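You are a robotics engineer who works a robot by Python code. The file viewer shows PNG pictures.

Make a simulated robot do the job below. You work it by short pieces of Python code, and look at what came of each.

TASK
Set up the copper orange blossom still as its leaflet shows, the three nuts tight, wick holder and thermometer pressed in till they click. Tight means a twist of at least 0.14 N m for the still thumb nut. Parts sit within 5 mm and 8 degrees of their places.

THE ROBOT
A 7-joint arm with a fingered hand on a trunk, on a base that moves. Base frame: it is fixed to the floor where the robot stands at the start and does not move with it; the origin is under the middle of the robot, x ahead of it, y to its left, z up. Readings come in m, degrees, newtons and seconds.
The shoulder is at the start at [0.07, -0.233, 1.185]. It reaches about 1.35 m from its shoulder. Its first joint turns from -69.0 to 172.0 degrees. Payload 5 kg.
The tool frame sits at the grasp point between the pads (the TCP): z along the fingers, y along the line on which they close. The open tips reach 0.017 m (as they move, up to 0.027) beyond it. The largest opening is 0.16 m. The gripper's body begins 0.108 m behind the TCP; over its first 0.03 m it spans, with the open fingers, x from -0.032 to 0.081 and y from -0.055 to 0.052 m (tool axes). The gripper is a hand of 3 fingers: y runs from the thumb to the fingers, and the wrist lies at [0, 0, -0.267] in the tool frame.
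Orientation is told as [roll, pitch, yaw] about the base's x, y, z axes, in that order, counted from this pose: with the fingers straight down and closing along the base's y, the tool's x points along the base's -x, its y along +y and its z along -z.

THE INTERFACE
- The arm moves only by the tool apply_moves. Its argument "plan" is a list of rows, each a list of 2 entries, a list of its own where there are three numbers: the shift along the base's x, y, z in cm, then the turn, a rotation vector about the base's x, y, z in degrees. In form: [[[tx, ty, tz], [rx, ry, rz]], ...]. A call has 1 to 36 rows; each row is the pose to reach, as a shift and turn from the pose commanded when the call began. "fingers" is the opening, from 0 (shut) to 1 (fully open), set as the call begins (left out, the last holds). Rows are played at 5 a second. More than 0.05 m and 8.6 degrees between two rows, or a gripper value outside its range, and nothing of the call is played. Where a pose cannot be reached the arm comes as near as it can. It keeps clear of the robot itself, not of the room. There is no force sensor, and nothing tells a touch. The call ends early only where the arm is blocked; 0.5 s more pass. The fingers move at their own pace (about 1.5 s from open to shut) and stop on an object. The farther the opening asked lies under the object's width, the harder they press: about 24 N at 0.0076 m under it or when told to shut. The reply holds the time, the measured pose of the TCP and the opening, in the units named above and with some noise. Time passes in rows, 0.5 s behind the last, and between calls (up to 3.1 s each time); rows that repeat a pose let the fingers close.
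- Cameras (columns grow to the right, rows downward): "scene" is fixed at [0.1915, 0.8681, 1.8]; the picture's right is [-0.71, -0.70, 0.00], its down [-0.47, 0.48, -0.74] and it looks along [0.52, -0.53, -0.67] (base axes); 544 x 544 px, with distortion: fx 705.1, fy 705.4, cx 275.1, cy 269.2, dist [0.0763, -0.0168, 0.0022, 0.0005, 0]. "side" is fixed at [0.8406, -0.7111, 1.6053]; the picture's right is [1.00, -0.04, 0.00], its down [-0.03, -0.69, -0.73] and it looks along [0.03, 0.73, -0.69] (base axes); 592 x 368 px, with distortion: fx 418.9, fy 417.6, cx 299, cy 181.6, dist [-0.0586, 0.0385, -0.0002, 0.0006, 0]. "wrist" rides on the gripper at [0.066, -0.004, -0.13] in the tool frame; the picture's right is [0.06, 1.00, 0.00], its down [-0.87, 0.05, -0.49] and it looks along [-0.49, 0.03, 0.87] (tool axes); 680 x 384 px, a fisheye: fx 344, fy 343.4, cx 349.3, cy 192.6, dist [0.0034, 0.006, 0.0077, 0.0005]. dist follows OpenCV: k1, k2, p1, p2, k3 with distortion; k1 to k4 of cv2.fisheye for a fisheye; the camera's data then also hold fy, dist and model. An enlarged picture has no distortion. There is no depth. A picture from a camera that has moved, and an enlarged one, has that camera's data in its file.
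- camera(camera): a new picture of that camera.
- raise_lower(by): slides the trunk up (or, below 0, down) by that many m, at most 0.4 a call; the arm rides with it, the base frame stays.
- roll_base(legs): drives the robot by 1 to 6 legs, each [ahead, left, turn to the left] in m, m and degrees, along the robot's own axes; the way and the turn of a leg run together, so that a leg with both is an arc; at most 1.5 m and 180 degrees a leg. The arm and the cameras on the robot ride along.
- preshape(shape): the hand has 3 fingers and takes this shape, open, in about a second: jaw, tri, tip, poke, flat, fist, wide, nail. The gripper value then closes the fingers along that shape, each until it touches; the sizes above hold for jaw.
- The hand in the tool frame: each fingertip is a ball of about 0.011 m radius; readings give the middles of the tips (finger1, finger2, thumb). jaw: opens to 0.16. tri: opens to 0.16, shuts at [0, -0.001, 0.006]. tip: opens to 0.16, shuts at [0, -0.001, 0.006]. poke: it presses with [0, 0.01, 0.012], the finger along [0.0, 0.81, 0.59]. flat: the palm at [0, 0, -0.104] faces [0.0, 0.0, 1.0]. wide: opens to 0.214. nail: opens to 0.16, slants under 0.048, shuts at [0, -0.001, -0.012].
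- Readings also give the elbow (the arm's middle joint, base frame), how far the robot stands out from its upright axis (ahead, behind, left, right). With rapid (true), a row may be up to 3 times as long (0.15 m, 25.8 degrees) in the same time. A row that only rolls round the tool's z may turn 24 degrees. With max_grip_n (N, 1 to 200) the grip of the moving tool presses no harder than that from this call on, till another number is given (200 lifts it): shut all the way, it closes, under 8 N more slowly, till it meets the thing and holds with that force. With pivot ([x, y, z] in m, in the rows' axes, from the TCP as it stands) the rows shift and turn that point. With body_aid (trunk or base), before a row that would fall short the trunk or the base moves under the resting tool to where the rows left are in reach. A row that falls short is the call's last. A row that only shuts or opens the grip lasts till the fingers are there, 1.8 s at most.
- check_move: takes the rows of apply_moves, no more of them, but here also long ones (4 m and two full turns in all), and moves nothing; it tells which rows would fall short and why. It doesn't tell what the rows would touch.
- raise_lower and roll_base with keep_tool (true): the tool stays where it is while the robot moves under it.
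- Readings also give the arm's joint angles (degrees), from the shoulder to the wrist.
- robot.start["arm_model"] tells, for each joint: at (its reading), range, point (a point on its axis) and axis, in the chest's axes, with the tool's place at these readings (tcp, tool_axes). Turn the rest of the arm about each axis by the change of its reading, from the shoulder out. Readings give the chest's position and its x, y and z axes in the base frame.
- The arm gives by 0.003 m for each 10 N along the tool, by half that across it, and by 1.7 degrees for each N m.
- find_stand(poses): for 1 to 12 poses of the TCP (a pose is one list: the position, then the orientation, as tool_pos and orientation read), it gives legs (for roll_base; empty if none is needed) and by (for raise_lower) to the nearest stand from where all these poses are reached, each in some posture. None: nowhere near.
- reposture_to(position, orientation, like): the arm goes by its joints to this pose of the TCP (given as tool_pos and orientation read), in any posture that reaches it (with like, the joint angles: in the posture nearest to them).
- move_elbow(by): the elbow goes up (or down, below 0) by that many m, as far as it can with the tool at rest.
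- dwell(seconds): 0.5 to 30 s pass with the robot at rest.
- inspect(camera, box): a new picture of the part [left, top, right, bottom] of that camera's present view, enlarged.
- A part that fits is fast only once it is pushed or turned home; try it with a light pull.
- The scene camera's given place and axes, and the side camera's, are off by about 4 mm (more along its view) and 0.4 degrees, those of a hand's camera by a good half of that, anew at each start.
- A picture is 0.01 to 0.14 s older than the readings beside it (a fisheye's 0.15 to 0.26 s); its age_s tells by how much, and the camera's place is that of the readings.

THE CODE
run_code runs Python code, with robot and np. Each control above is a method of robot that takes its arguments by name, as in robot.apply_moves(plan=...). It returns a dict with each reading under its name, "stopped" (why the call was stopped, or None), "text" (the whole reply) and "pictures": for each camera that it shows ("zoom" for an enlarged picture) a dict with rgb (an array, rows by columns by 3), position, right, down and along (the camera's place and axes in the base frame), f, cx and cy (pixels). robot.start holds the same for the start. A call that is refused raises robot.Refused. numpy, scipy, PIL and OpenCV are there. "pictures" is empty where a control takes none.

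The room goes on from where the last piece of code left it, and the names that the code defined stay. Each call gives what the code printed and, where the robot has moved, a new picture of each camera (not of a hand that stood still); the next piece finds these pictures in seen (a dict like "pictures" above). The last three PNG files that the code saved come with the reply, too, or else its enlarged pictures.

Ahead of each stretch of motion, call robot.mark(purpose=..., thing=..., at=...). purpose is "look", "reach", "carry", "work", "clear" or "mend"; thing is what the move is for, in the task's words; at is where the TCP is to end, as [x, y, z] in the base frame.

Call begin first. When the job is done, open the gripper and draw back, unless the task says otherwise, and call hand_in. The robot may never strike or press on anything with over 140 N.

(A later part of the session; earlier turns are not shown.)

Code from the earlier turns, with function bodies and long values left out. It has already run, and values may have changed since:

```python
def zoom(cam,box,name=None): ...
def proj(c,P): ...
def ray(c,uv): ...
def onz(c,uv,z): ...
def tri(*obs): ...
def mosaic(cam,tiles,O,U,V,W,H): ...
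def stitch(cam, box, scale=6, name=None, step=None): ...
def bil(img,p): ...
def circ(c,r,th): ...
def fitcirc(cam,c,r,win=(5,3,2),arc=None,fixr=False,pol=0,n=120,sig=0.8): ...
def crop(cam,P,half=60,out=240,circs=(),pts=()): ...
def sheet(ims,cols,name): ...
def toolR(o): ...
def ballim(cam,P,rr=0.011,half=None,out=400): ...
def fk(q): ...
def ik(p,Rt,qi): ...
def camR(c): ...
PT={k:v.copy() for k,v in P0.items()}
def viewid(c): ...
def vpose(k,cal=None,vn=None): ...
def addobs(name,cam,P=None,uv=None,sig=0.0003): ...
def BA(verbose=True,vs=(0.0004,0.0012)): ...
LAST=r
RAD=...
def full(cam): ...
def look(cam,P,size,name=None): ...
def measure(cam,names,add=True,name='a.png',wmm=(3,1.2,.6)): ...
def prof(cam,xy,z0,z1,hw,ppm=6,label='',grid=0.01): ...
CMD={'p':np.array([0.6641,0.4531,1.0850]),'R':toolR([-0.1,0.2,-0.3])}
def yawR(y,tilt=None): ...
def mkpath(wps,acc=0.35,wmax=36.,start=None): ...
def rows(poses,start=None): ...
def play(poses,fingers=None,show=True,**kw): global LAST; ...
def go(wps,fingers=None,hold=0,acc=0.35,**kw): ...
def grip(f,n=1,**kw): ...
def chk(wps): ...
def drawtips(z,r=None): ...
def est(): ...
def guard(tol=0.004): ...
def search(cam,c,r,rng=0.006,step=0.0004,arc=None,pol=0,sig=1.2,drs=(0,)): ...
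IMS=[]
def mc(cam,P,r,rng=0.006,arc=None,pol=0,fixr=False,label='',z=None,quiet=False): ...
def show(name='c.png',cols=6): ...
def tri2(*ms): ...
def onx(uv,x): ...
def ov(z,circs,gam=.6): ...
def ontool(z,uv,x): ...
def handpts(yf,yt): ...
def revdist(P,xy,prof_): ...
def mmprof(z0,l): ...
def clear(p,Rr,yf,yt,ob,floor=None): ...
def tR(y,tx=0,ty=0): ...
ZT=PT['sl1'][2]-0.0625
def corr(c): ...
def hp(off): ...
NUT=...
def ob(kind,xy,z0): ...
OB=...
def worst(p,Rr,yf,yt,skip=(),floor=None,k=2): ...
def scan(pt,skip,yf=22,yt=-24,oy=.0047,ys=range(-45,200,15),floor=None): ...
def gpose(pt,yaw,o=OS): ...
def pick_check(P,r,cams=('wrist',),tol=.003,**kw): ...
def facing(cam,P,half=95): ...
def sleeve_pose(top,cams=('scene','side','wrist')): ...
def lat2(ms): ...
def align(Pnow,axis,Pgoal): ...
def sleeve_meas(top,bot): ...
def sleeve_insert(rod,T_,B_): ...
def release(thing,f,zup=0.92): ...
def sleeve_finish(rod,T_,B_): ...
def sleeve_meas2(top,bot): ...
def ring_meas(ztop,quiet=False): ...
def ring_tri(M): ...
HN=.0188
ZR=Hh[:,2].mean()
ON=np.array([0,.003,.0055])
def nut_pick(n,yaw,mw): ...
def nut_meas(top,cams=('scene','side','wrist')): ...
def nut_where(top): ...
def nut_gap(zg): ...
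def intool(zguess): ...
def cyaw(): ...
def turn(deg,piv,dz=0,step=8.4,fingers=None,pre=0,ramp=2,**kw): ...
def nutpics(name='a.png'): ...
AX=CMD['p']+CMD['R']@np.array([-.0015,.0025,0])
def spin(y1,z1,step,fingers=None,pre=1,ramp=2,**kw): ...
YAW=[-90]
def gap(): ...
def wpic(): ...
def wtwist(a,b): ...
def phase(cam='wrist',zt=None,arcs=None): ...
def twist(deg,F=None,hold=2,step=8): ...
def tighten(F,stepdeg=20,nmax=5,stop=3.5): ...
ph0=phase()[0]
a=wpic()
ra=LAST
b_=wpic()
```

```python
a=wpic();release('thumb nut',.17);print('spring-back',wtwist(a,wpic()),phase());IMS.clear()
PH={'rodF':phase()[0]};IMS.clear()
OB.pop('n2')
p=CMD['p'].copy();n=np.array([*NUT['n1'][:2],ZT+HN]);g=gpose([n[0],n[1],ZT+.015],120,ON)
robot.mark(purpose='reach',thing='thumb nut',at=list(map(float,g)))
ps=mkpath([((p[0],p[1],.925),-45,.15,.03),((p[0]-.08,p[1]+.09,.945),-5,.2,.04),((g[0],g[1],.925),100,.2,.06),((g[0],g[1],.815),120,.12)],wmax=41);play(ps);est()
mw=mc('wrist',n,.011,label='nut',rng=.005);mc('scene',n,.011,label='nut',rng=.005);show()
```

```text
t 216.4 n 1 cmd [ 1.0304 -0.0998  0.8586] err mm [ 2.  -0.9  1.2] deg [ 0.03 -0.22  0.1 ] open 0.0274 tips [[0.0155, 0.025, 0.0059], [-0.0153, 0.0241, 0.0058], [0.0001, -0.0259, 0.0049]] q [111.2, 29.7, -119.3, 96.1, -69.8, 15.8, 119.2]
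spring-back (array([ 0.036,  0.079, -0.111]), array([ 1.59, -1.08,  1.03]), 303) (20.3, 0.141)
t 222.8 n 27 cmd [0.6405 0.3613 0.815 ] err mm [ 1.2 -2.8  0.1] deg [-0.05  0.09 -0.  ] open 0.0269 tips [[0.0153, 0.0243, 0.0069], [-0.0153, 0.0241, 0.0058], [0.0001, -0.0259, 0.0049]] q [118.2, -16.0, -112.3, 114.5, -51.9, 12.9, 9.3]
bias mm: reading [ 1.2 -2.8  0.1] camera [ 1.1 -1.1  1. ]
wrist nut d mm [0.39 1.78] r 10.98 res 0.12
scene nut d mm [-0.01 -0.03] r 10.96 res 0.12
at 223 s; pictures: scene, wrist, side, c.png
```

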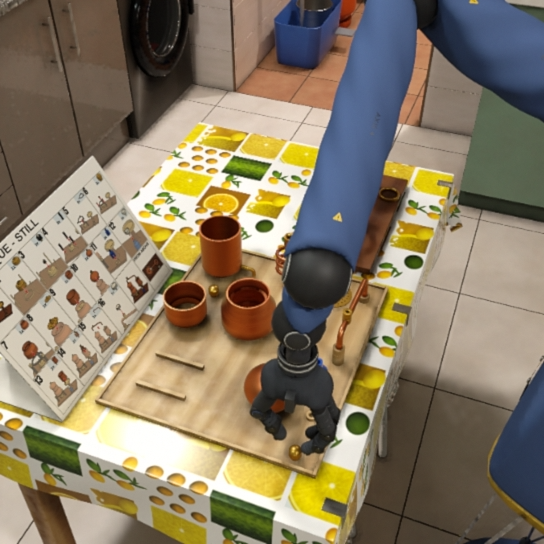

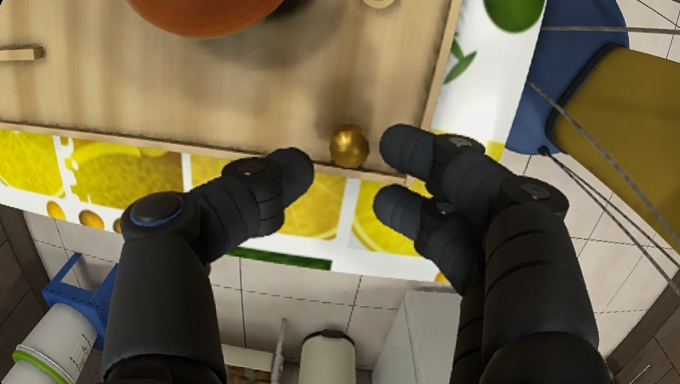

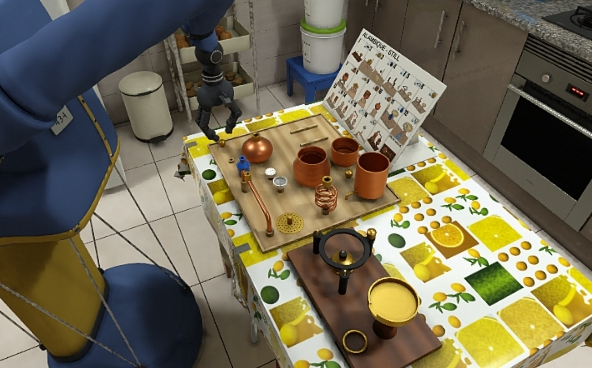

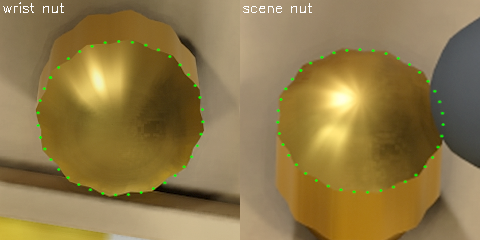

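```python
def nut_carry(o,rod,yaw=118,zc=.94):
    hv=np.array([rod[0],rod[1],rod[2]+.005+HN])-yawR(yaw)@o
    robot.mark(purpose='carry',thing='thumb nut',at=list(map(float,hv-[0,0,.015])))
    p=CMD['p'].copy()
    go([((p[0],p[1],zc),None,.18,.05),((hv[0],hv[1],zc),yaw,.24,.04),(hv,yaw,.1)]);YAW[0]=yaw
    top=hp(o);N_=nut_where(top);N_=nut_where(N_);print('off',((N_-top)*1e3).round(1));return N_
o=nut_pick(n,130,mw)
rod=PT['rodR'];N_=nut_carry(o,rod);show()
z1=look('scene',N_-[0,0,.012],0.06);z2=look('side',N_-[0,0,.012],0.06)
cs=[(N_,.011),(N_-[0,0,.0123],.011),(N_-[0,0,HN],.0085),(rod,.002)];sheet([ov(z1,cs),ov(z2,cs)],2,'a.png')
```

```text
t 224.4 n 6 cmd [0.6402 0.3618 0.7768] err mm [ 3.2 -0.6  1.9] deg [-0.12  0.29 -0.1 ] open 0.0269 tips [[0.0153, 0.0243, 0.0069], [-0.0153, 0.0241, 0.0058], [0.0001, -0.0259, 0.0049]] q [115.2, -17.5, -114.9, 113.0, -51.2, 10.5, -1.2]
wrist check d mm [-1.65  0.04] r 11.1 res 0.13
t 225.9 n 1 cmd [0.6402 0.3618 0.7768] err mm [2.1 0.3 0.1] deg [-0.19  0.23 -0.1 ] open 0.0107 tips [[0.0147, 0.0146, 0.0054], [-0.015, 0.0174, 0.0061], [-0.0002, -0.0155, 0.0052]] q [115.2, -17.5, -114.8, 113.1, -51.3, 10.4, -1.2]
wrist held d mm [-1.35  0.28] r 11.07 res 0.12
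band top in tool [-1.1  3.9  1.7]
t 231.7 n 24 cmd [ 0.9643 -0.1999  0.8768] err mm [ 2.7  0.3 -0.7] deg [ 0.09 -0.18  0.2 ] open 0.0092 tips [[0.0147, 0.0136, 0.0068], [-0.0148, 0.0158, 0.0067], [-0.0002, -0.0155, 0.0052]] q [119.2, 39.7, -126.7, 107.0, -67.2, 15.9, -54.9]
scene nut d mm [0.81 1.09] r 11.03 res 0.12
side nut d mm [ 1.41 -0.14] r 10.96 res 0.17
scene nut d mm [0.48 0.15] r 11.13 res 0.19
side nut d mm [0.03 0.22] r 10.98 res 0.18
off [ 1.6  0.8 -0.6]
at 232 s; pictures: scene, wrist, side, c.png, a.png
```

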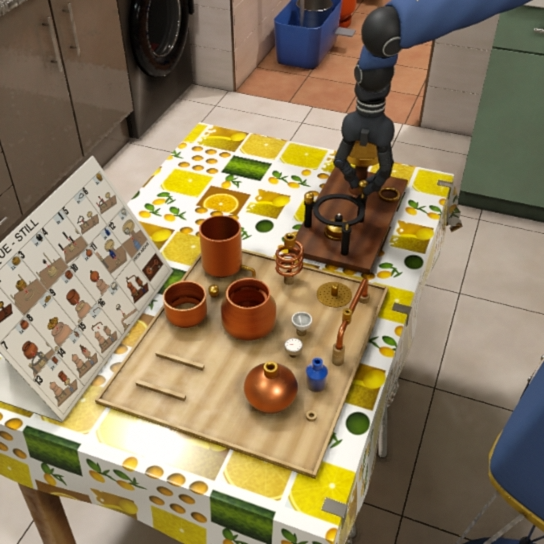

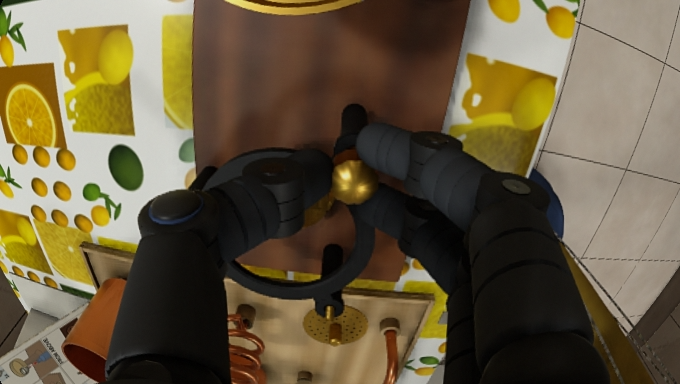

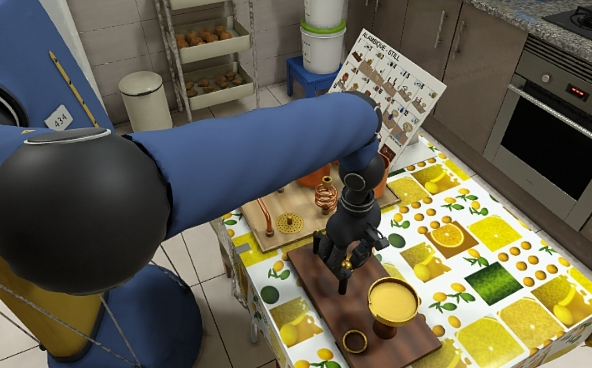

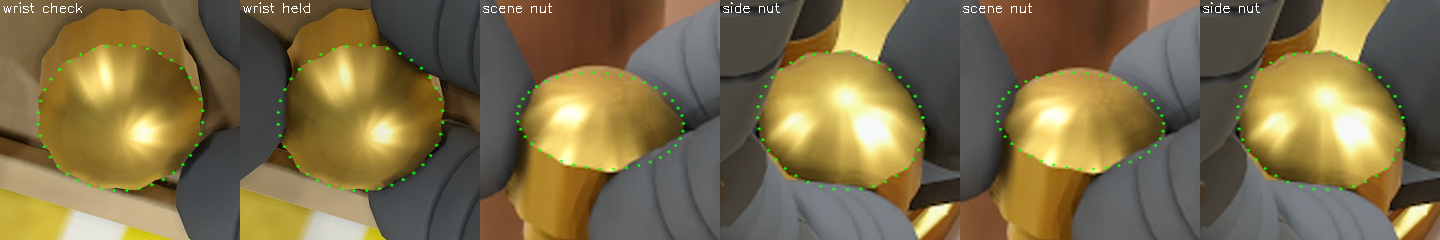

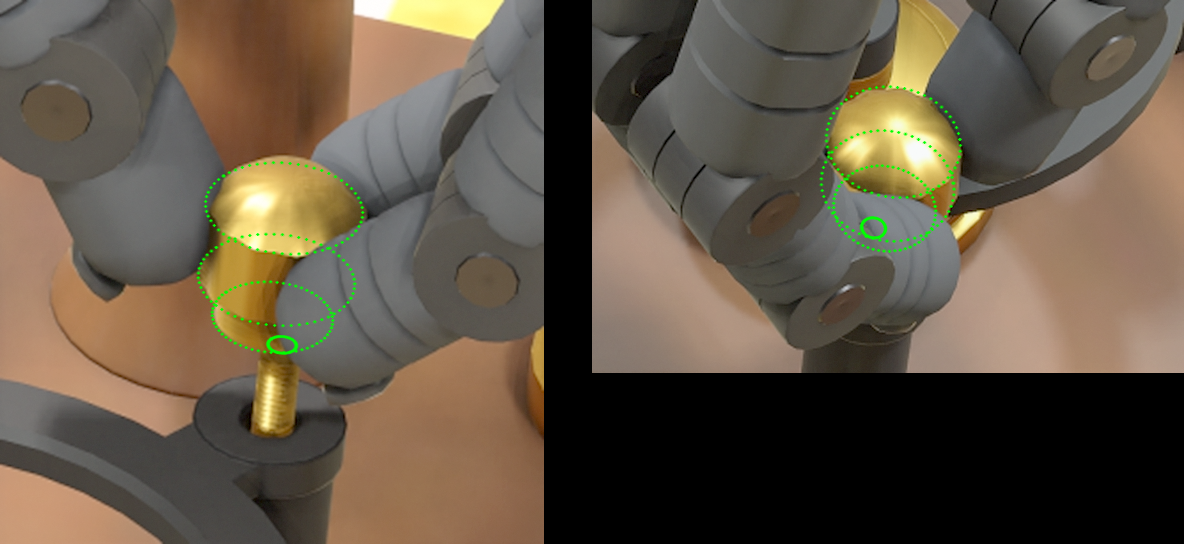

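```python
print(min((worst(gpose([rod[0],rod[1],.8525],y,ON),yawR(y),25,-26,['rodR','sR'])[0][::-1],y) for y in range(-100,180,5)))
def nut_start(N_,o):
    global AX
    goal=rod+[0,0,HN+.001];p=CMD['p']+goal-N_
    go([(p,None,.015,.001),(p-[0,0,.005],None,.015)])
    N2=nut_where(goal-[0,0,.005]);e=N2-goal+[0,0,.005];print('off',(e*1e3).round(1))
    if abs(e[2])>.0018 or np.linalg.norm(e[:2])>.002: show();raise RuntimeError('not on the rod')
    robot.mark(purpose='work',thing='thumb nut (screw down)',at=list(map(float,CMD['p']-[0,0,.008])))
    go([(CMD['p']+[-.6*e[0],-.6*e[1],ZR+HN+.0032-.0011-N2[2]],None,.015)])
    g_=gap2()
    if not .002<g_<.0045: show();raise RuntimeError('gap')
    t=np.array(LAST['fingertips'])[:,:2];Am=2*(t[1:]-t[0]);c=np.linalg.solve(Am,(t[1:]**2).sum(1)-(t[0]**2).sum());pv=np.array([(c[0]+o[0])/2,(c[1]+o[1])/2,0]);print('pivot',pv*1e3)
    AX=CMD['p']+CMD['R']@pv;return g_,pv
def gap2():
    gs=[]
    for cam in ('scene','side'):
        z,c,r=mc(cam,[rod[0],rod[1],ZR+HN+.002],.011,label='nut',rng=.004,quiet=True)
        o_,d_=ray(z,proj(z,c)[0]);t=((rod[:2]-o_[:2])@d_[:2])/(d_[:2]@d_[:2]);gs.append((o_+t*d_)[2]-HN-ZR)
    print('gap mm',np.round(np.array(gs)*1e3,2));return gs[0]
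g0,pv=nut_start(N_,o)
turn(-213,pv,dz=-.0004,step=16);YAW[0]-=213
g1=gap2();est();show();nutpics();
```

```text
((6.5, 'stand'), 40)
t 233.1 n 4 cmd [ 0.9627 -0.2007  0.8684] err mm [ 2.1 -0.2  0. ] deg [ 0.09 -0.18  0.2 ] open 0.0092 tips [[0.0147, 0.0136, 0.0068], [-0.0148, 0.0158, 0.0067], [-0.0002, -0.0155, 0.0052]] q [118.6, 39.9, -126.8, 107.2, -66.9, 15.3, -54.9]
scene nut d mm [-0.07 -0.82] r 11.23 res 0.14
side nut d mm [-0.65 -0.25] r 11.0 res 0.16
off [-0.6 -0.1  0.4]
t 234.2 n 3 cmd [ 0.9631 -0.2006  0.8611] err mm [ 1.3 -0.9  0.8] deg [ 0.09 -0.18  0.2 ] open 0.0093 tips [[0.0147, 0.0136, 0.0068], [-0.015, 0.0163, 0.0058], [-0.0002, -0.0155, 0.0052]] q [118.1, 39.8, -126.8, 107.1, -66.7, 14.8, -54.8]
gap mm [3.29 3.16]
pivot [-1.1431667   3.61807702  0.        ]
t 238.0 n 16 cmd [ 0.9559 -0.1999  0.8607] err mm [0.7 0.6 0.5] deg [-0.22 -0.18 -0.2 ] open 0.0073 tips [[0.0157, 0.0127, 0.0057], [-0.0149, 0.016, 0.0072], [-0.0002, -0.0155, 0.0052]] q [111.7, 43.0, -116.7, 107.6, -74.4, 11.0, 157.5]
gap mm [2.78 2.57]
bias mm: reading [0.7 0.6 0.5] camera [ 1.9  0.9 -0.9]
at 238 s; pictures: scene, wrist, side, c.png, a.png
```

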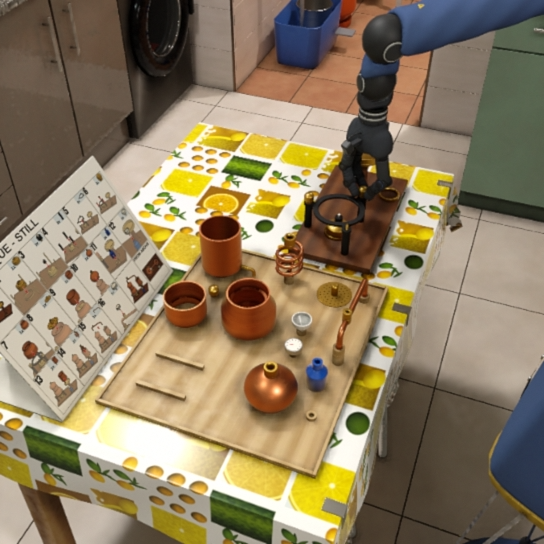

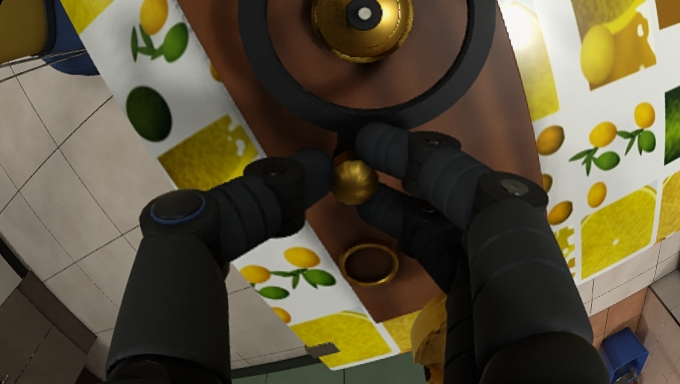

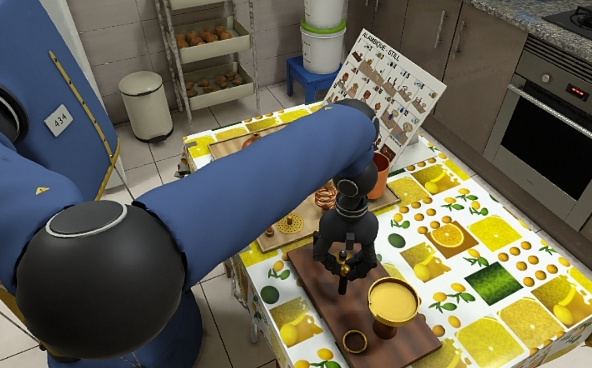

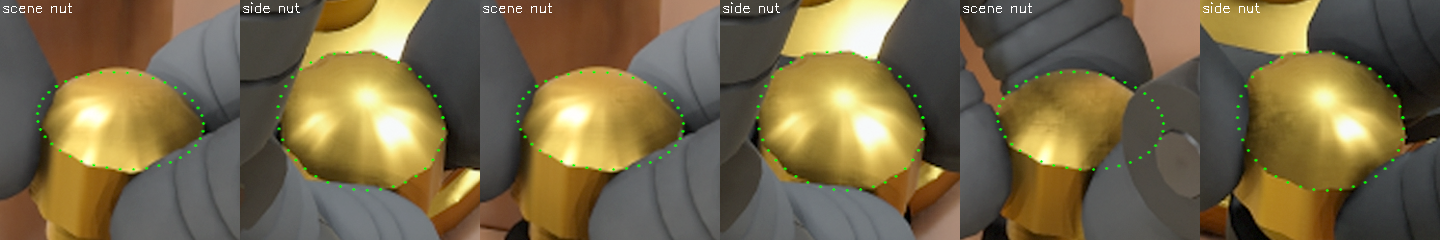

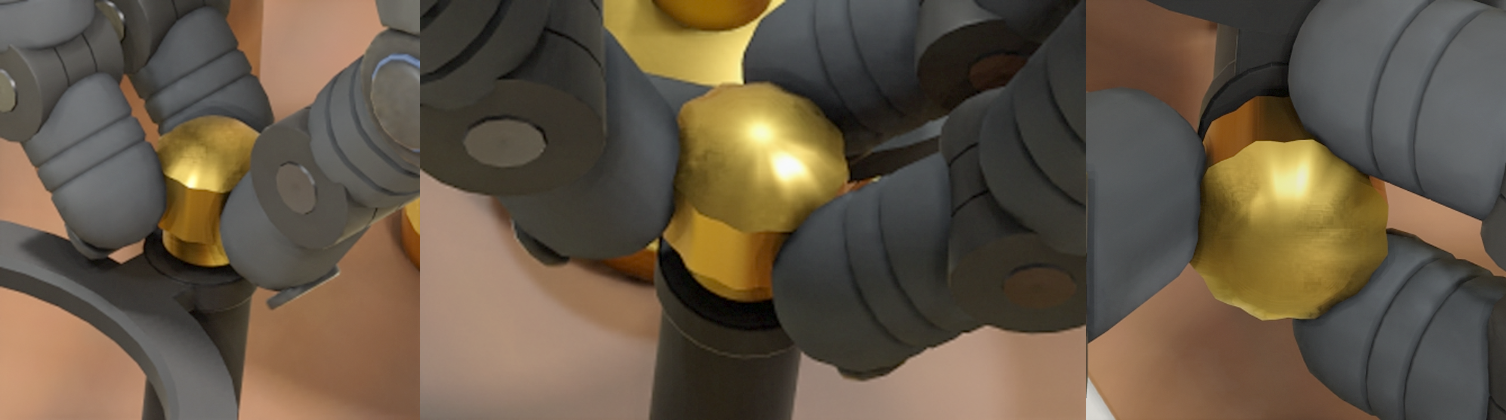

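```python
def rundown(nst,ytop=170,ybot=-95,ZC=.8590,gprev=None):
    for i in range(nst):
        spin(ytop,ZC,20,fingers=.17,show=False)
        spin(ybot,ZC-.0003,16,fingers=0,max_grip_n=12);guard(.005);g_=gap2()
        if gprev is not None and gprev-g_<.0004: print('did not sink');break
        gprev=g_
AX[:2]=(CMD['p']+CMD['R']@np.array([-.0013,.0036,0]))[:2]
rundown(3,gprev=g1);est();show();nutpics();
```

```text
t 247.5 n 20 cmd [ 0.9565 -0.2012  0.8587] err mm [ 1.1  0.5 -1.5] deg [ 0.03  0.3  -0.2 ] open 0.0097 tips [[0.0157, 0.0151, 0.0054], [-0.0155, 0.0153, 0.0054], [0.0, -0.0164, 0.0046]] q [113.2, 42.3, -119.3, 107.5, -72.5, 12.0, 157.6]
gap mm [1.93 1.92]
t 257.0 n 20 cmd [ 0.9565 -0.2012  0.8587] err mm [ 2.1  0.4 -1.6] deg [-0.09  0.11 -0.3 ] open 0.009 tips [[0.0162, 0.0161, 0.0061], [-0.0145, 0.0137, 0.0059], [0.0002, -0.0163, 0.0046]] q [112.5, 42.7, -118.3, 107.5, -73.4, 11.6, 157.5]
gap mm [1.09 1.18]
t 266.8 n 20 cmd [ 0.9565 -0.2012  0.8587] err mm [-0.3 -0.4  0.4] deg [-0.06  0.41 -0.  ] open 0.0084 tips [[0.0146, 0.0141, 0.0057], [-0.0154, 0.0154, 0.0061], [-0.0004, -0.0162, 0.0056]] q [111.6, 42.8, -117.0, 107.0, -74.3, 11.5, 156.9]
gap mm [0.39 0.54]
bias mm: reading [-0.3 -0.4  0.4] camera [ 1.1 -0.1 -1.2]
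at 267 s; pictures: scene, wrist, side, c.png, a.png
```

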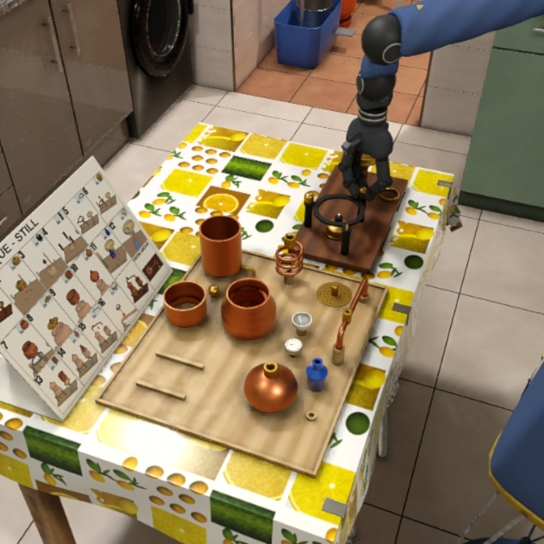

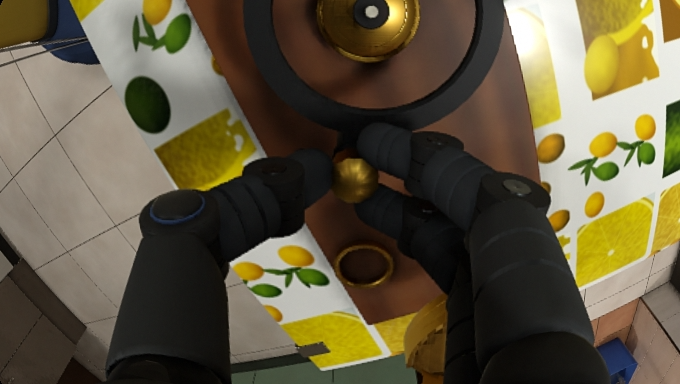

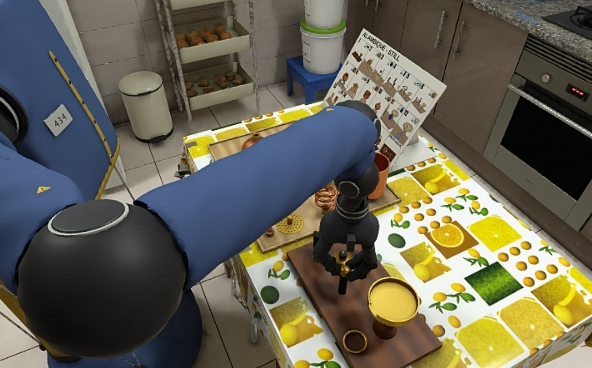

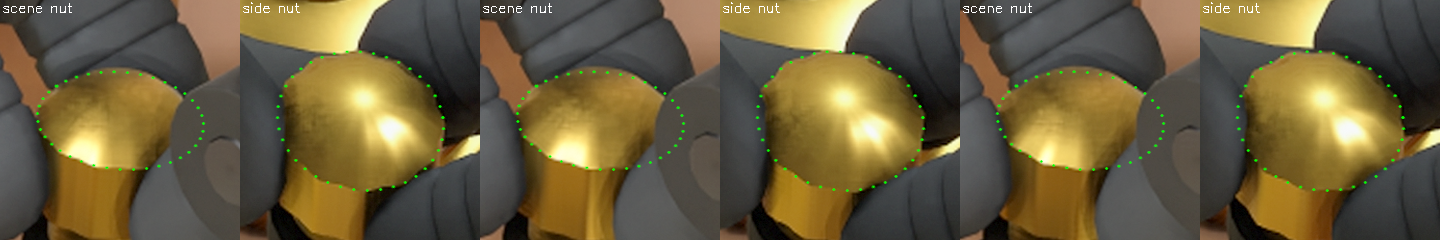

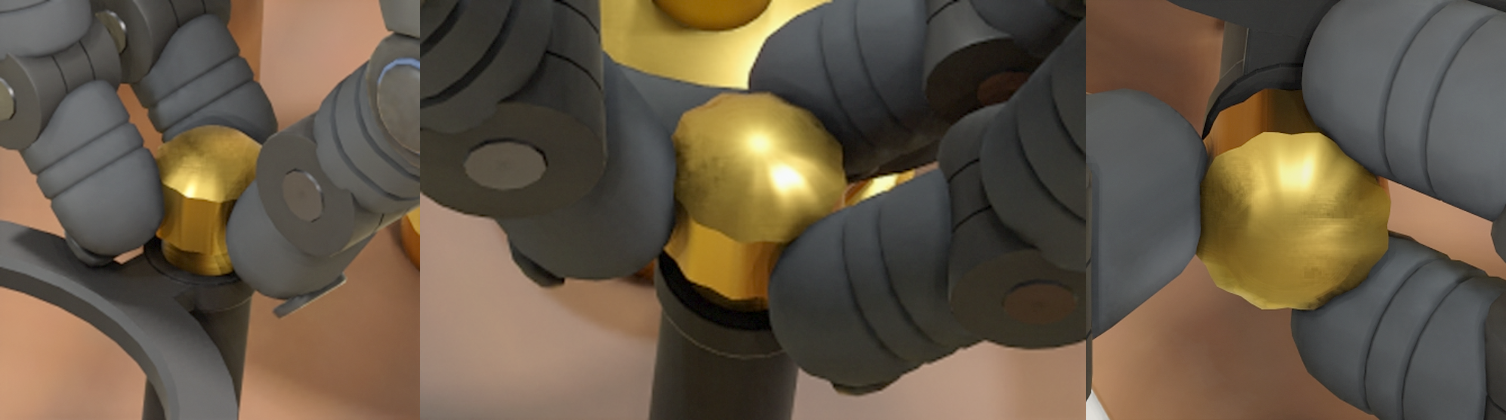

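```python
robot.mark(purpose='work',thing='thumb nut (tighten)',at=list(map(float,CMD['p'])))
spin(170,.8590,20,fingers=.17,show=False);print(phase('scene'))
spin(0,.8588,13,fingers=0,max_grip_n=22);gap2()
ok=tighten(22,nmax=4);print(ok);gap2();show();nutpics();
```

```text
(13.1, 0.072)
t 275.7 n 17 cmd [ 0.9593 -0.2043  0.8588] err mm [ 2.6 -1.7 -0.4] deg [ 0.3 -0.1 -0.2] open 0.01 tips [[0.0153, 0.0141, 0.0053], [-0.015, 0.0126, 0.0043], [0.0, -0.0158, 0.0048]] q [113.1, 42.7, -119.2, 107.1, -72.4, 11.8, 61.9]
gap mm [ 0.09 -4.02]
t 276.8 n 5 cmd [ 0.9584 -0.2041  0.8588] err mm [ 1.5 -0.4 -0.7] deg [ 0.09 -0.03  0.1 ] open 0.0105 tips [[0.0153, 0.0141, 0.0053], [-0.0144, 0.0142, 0.0055], [-0.0008, -0.0165, 0.0038]] q [112.3, 43.1, -117.8, 107.2, -73.6, 11.3, 81.6]
hand 20 nut 14.8 phase 17.9 yaw -20
t 277.9 n 5 cmd [ 0.9575 -0.2036  0.8588] err mm [ 0.1  0.5 -1.7] deg [ 0.08 -0.06  0.4 ] open 0.0101 tips [[0.0148, 0.012, 0.0043], [-0.0149, 0.0164, 0.0059], [0.0002, -0.0145, 0.0037]] q [113.5, 42.5, -120.0, 107.6, -72.0, 11.9, 101.9]
hand 20 nut 0.5 phase 17.4 yaw -40
True
gap mm [ 0.87 -0.04]
at 278 s; pictures: scene, wrist, side, c.png, a.png
```

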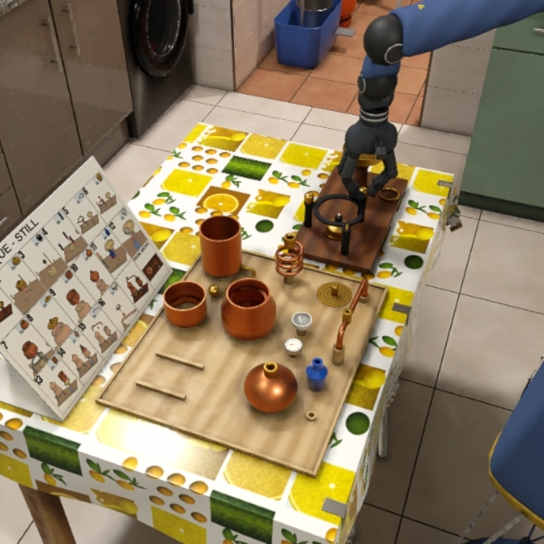

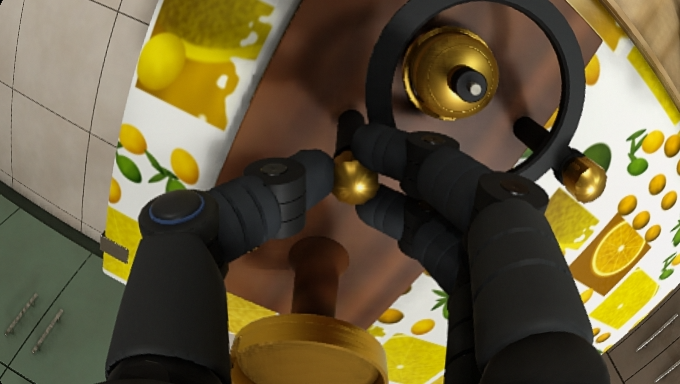

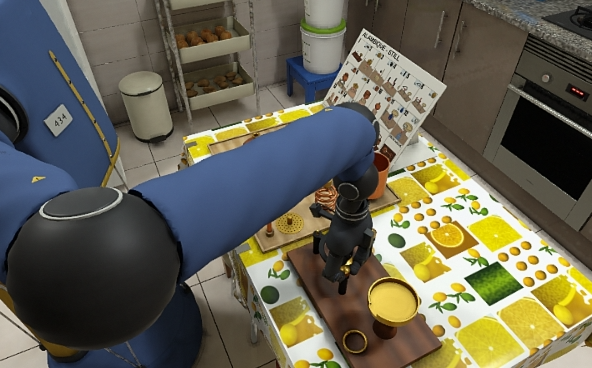

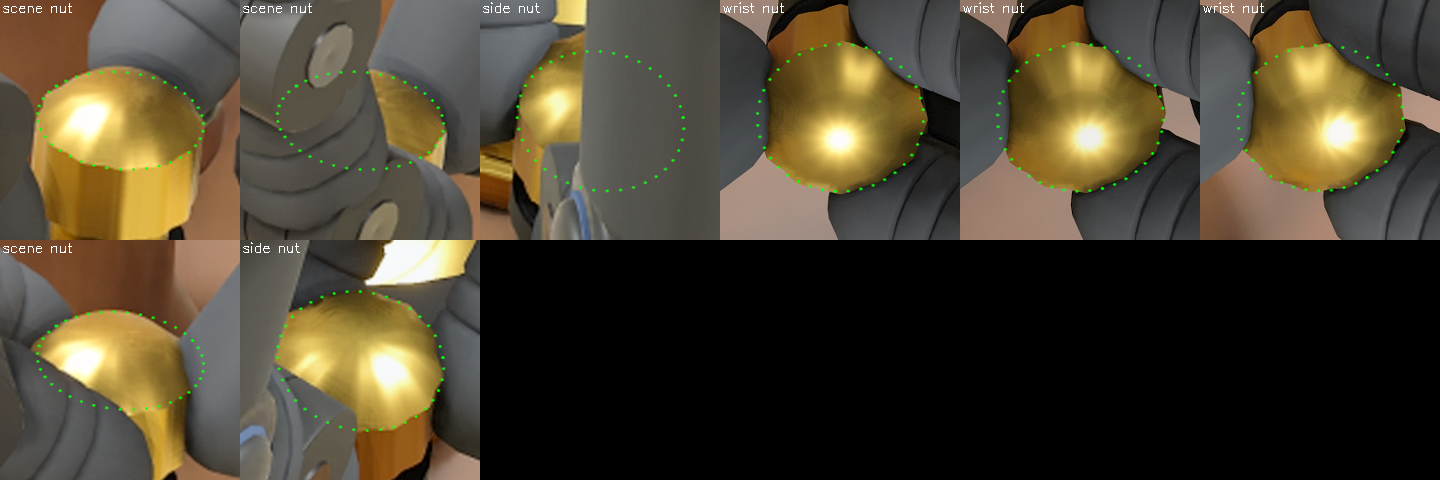

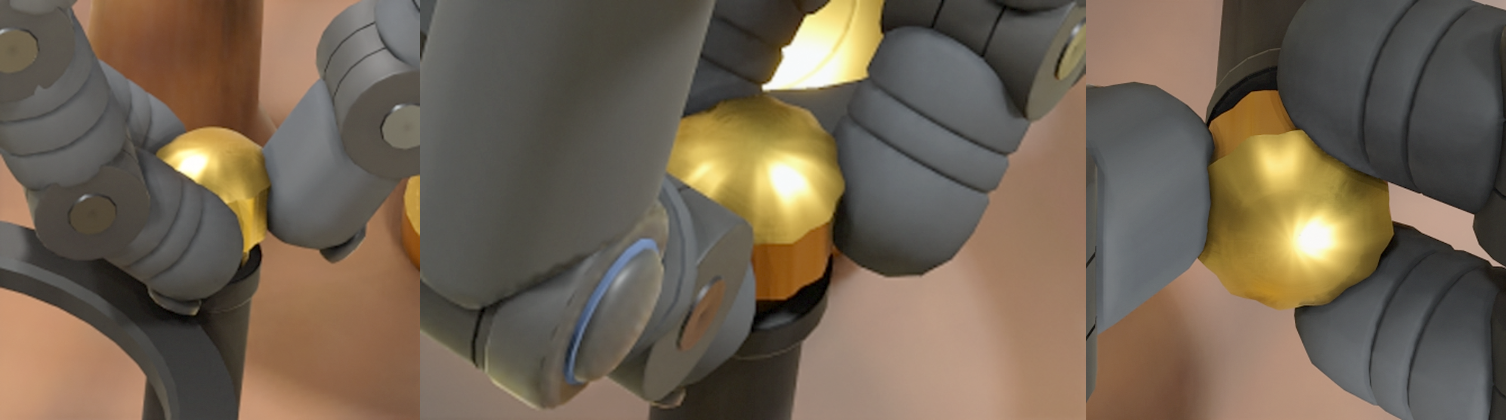

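```python
ok=tighten(22,nmax=2);print(ok)
if ok:
    a=wpic();release('thumb nut',.15);print('spring-back',wtwist(a,wpic()));PH['rodR']=phase()[0];print(PH);gap2()
show();nutpics();
OB.pop('n1')
for y in range(122,140,2):
    Rr=yawR(y);print(y,worst(gpose([*NUT['n3'][:2],ZT+.015],y,ON),Rr,22.5,-24,['n3'],k=3))
```

```text
t 279.0 n 5 cmd [ 0.9569 -0.2029  0.8588] err mm [-0.9  0.8  0. ] deg [-0.21 -0.24  0.4 ] open 0.0096 tips [[0.0154, 0.0094, 0.0039], [-0.0148, 0.0175, 0.006], [0.0002, -0.0145, 0.0037]] q [112.5, 42.8, -118.4, 107.7, -73.1, 11.2, 122.0]
hand 20 nut 4.8 phase 12.6 yaw -60
t 280.1 n 5 cmd [ 0.9566 -0.2019  0.8588] err mm [-1.1  1.7  0. ] deg [0.08 0.12 0.9 ] open 0.0099 tips [[0.0147, 0.007, 0.0033], [-0.0148, 0.0175, 0.006], [0.0002, -0.0145, 0.0037]] q [112.6, 42.7, -118.6, 107.6, -72.8, 11.7, 141.5]
hand 20 nut 6.6 phase 6.0 yaw -80
False
122 [('pot', 1.2), ('column', 13.0), ('cooler', 18.4)]
124 [('pot', 1.9), ('column', 11.6), ('cooler', 17.6)]
126 [('pot', 2.7), ('column', 10.2), ('cooler', 16.8)]
128 [('pot', 3.5), ('column', 8.7), ('cooler', 16.0)]
130 [('pot', 4.5), ('column', 7.1), ('cooler', 15.2)]
132 [('column', 5.4), ('pot', 5.5), ('cooler', 14.4)]
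134 [('column', 3.7), ('pot', 6.6), ('cooler', 13.7)]
136 [('column', 1.8), ('pot', 7.7), ('cooler', 13.0)]
138 [('column', -0.0), ('pot', 8.9), ('cooler', 12.3)]
at 280 s; pictures: scene, wrist, side, c.png, a.png
```

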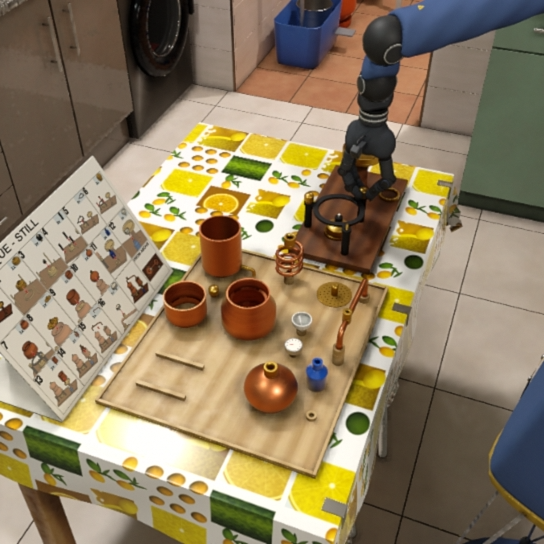

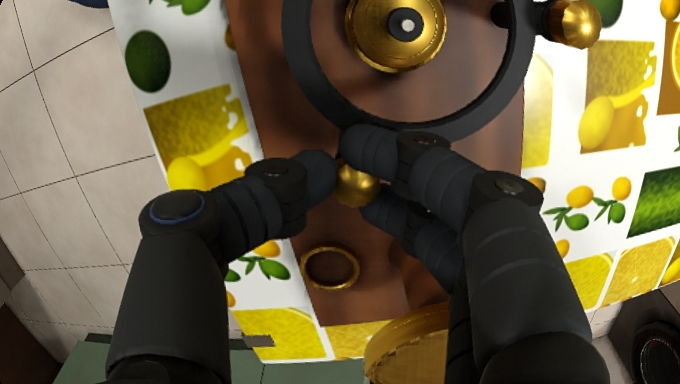

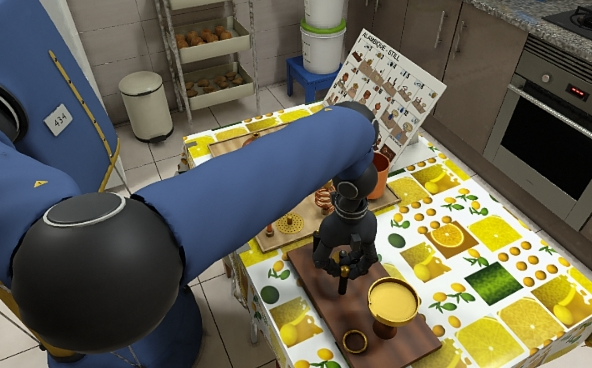

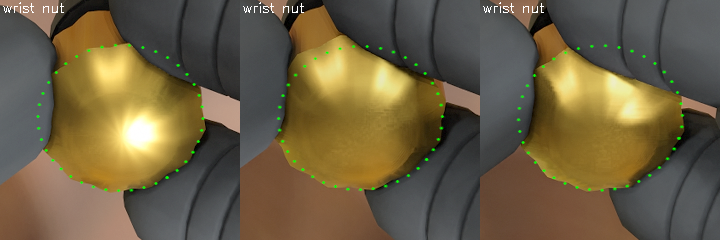

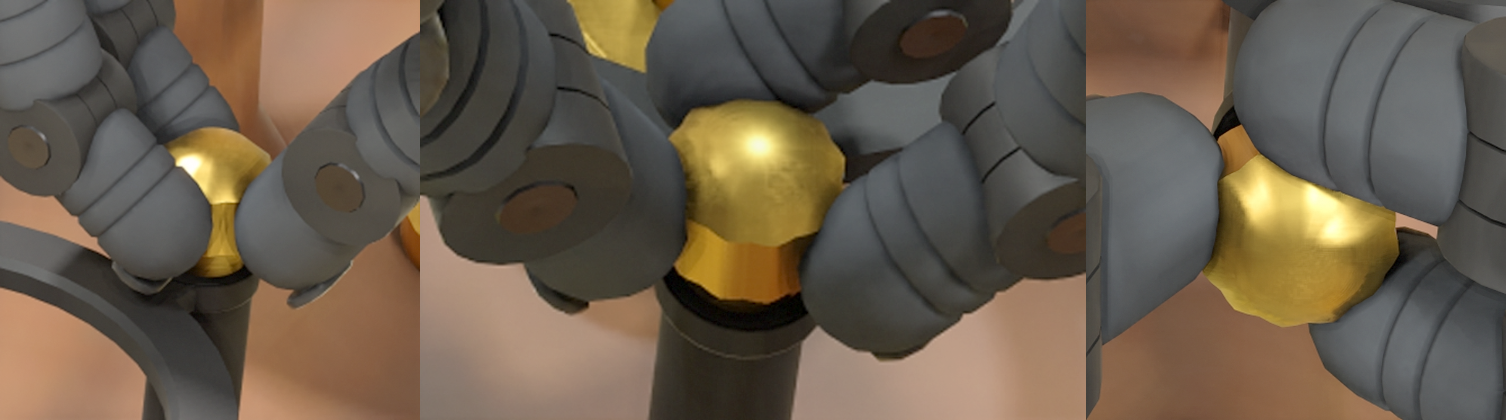

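```python
a=wpic();release('thumb nut',.16);print('spring-back',wtwist(a,wpic()));PH['rodR']=phase()[0];print(PH);gap2();IMS.clear()
p=CMD['p'].copy();n=np.array([*NUT['n3'][:2],ZT+HN]);g=gpose([n[0],n[1],ZT+.015],131,ON)
robot.mark(purpose='reach',thing='thumb nut',at=list(map(float,g)))
ps=mkpath([((p[0],p[1],.925),-60,.15,.03),((p[0]+.01,p[1]+.1,.95),5,.2,.04),((g[0],g[1],.94),125,.2,.03),((g[0],g[1],.885),131,.1)],wmax=41);play(ps);est()
mw=mc('wrist',n,.011,label='nut',rng=.005);mc('scene',n,.011,label='nut',rng=.005)
for k in('pot','column','cooler'): mc('wrist',PT[k],RAD[k],label=k,rng=.004)
show()
ft=np.array(LAST['fingertips'])*1e3
for z in (.86,.84,.82,.80,g[2]): print(z,worst([g[0],g[1],z],yawR(131),ft[0,1],ft[2,1],['n3'],k=3))
```

```text
t 281.6 n 1 cmd [ 0.9566 -0.2019  0.8588] err mm [1.7 1.  1.6] deg [-0.18 -0.13  0.2 ] open 0.0248 tips [[0.0148, 0.0241, 0.0065], [-0.0157, 0.0241, 0.0066], [0.0001, -0.0237, 0.0055]] q [112.8, 42.7, -118.6, 107.6, -73.0, 11.4, 142.1]
spring-back (array([-0.095, -0.157, -0.692]), array([ 2.45, -1.56,  2.29]), 267)
{'rodF': 20.2, 'rodR': 7.2}
gap mm [0.02 0.28]
t 288.1 n 30 cmd [1.0294 0.1998 0.885 ] err mm [ 0.9  1.1 -0.3] deg [0.08 0.21 0.3 ] open 0.0255 tips [[0.0148, 0.0241, 0.0065], [-0.0157, 0.0241, 0.0066], [0.0004, -0.0254, 0.0049]] q [118.3, -0.8, -128.1, 84.7, -53.9, 31.4, -45.5]
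bias mm: reading [ 0.9  1.1 -0.3] camera [ 1.3  2.2 -1.1]
wrist nut d mm [-0.5  -1.44] r 11.03 res 0.13
scene nut d mm [ 0.21 -0.2 ] r 11.03 res 0.09
wrist pot d mm [-3.01 -3.89] r 42.79 res 0.12
wrist column d mm [-0.88 -1.  ] r 42.59 res 0.02
cooler out of view
0.86 [('cooler', 15.1), ('column', 31.9), ('pot', 32.5)]
0.84 [('cooler', 15.1), ('column', 16.9), ('pot', 22.2)]
0.82 [('column', 11.4), ('cooler', 15.1), ('pot', 17.3)]
0.8 [('column', 7.3), ('pot', 10.5), ('cooler', 15.1)]
0.7767895025962597 [('pot', 4.5), ('column', 6.2), ('cooler', 15.1)]
at 288 s; pictures: scene, wrist, side, c.png
```

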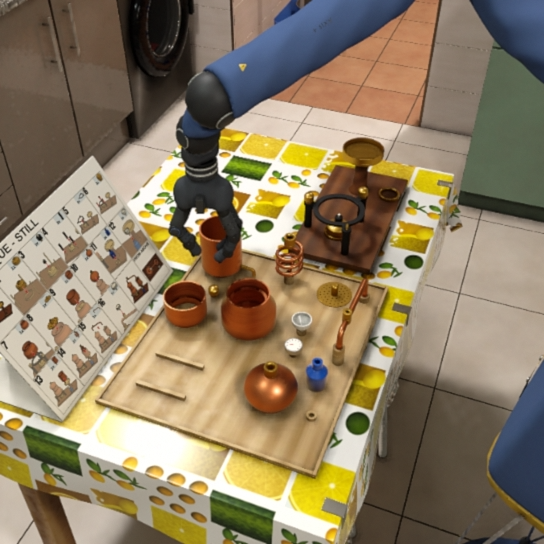

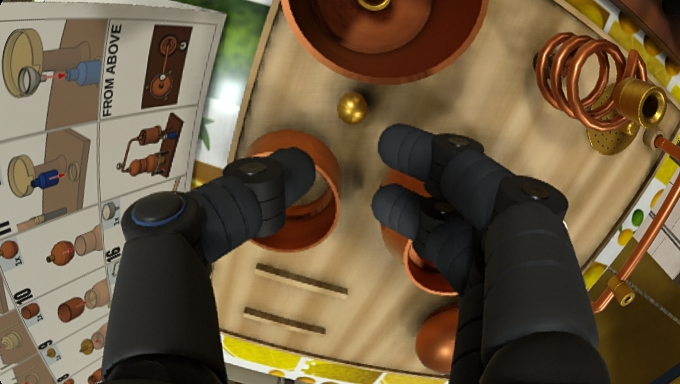

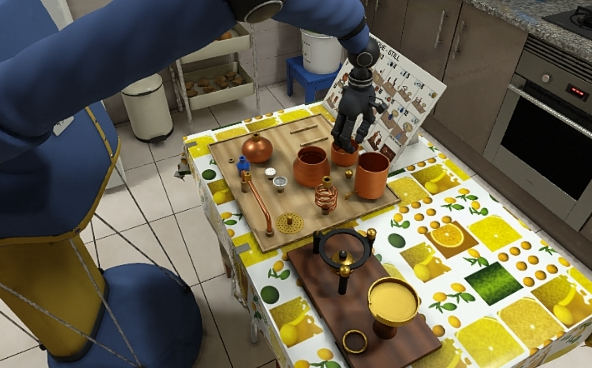

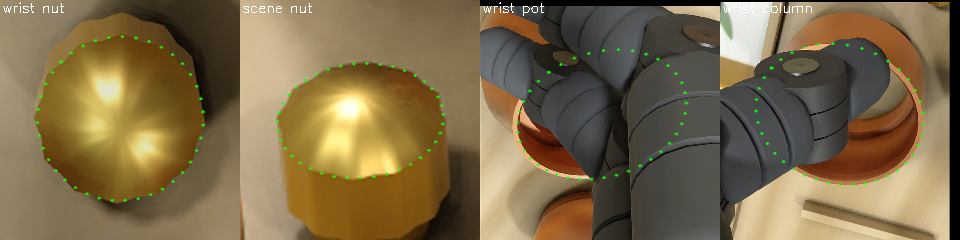

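```python
z1=zoom('wrist',[310,0,440,90]);z2=zoom('wrist',[105,10,215,190]);z3=zoom('wrist',[125,15,205,120])
sheet([z1['rgb'],np.rot90(z2['rgb'],-1).copy(),np.rot90(z3['rgb'],-1).copy()],2,'b.png');ZCOOL=corr(z1)
e=(mw[1]-n)*[1,1,0];CMD['p']-=e*.9
g=gpose([n[0],n[1],ZT+.015],131,ON)
go([((g[0],g[1],.86),131,.06,.005),(g+[0,0,.035],131,.06)]);guard(.0045)
mw=mc('wrist',n,.011,label='nut',rng=.005)
assert np.linalg.norm(mw[1]-n)<.003
o=nut_pick(n,131,mw)
for k in('pot','column','cooler'): mc('side',PT[k],RAD[k],label=k,rng=.004)
show()
```

```text
t 289.8 n 7 cmd [1.0294 0.1998 0.8118] err mm [ 1.8 -1.1  0.3] deg [0.16 0.27 0.3 ] open 0.0255 tips [[0.0148, 0.0241, 0.0065], [-0.0157, 0.0241, 0.0066], [0.0004, -0.0254, 0.0049]] q [112.4, -0.8, -128.4, 83.8, -53.4, 26.2, -46.0]
wrist nut d mm [-0.26  0.75] r 10.92 res 0.07
t 291.1 n 5 cmd [1.0294 0.1998 0.7768] err mm [ 2.3 -0.7  0.5] deg [0.16 0.27 0.1 ] open 0.0255 tips [[0.0148, 0.0241, 0.0065], [-0.0157, 0.0241, 0.0066], [0.0004, -0.0254, 0.0049]] q [109.9, -1.3, -129.2, 82.9, -52.6, 24.4, -46.1]
wrist check d mm [3.19 4.04] r 10.68 res 0.18
Traceback (most recent call last):
  File "code80", line 9, in <module>
    o=nut_pick(n,131,mw)
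  File "code58", line 6, in nut_pick
    pick_check(n,.011,tol=.0035)
    ~~~~~~~~~~^^^^^^^^^^^^^^^^^^
  File "code42", line 5, in pick_check
    if np.linalg.norm(m[1]-P)>tol or abs(m[2]-r)>.0008: show();raise RuntimeError('part not where expected')
                                                               ^^^^^^^^^^^^^^^^^^^^^^^^^^^^^^^^^^^^^^^^^^^^^
RuntimeError: part not where expected
at 291 s; pictures: scene, wrist, side, b.png, c.png
```

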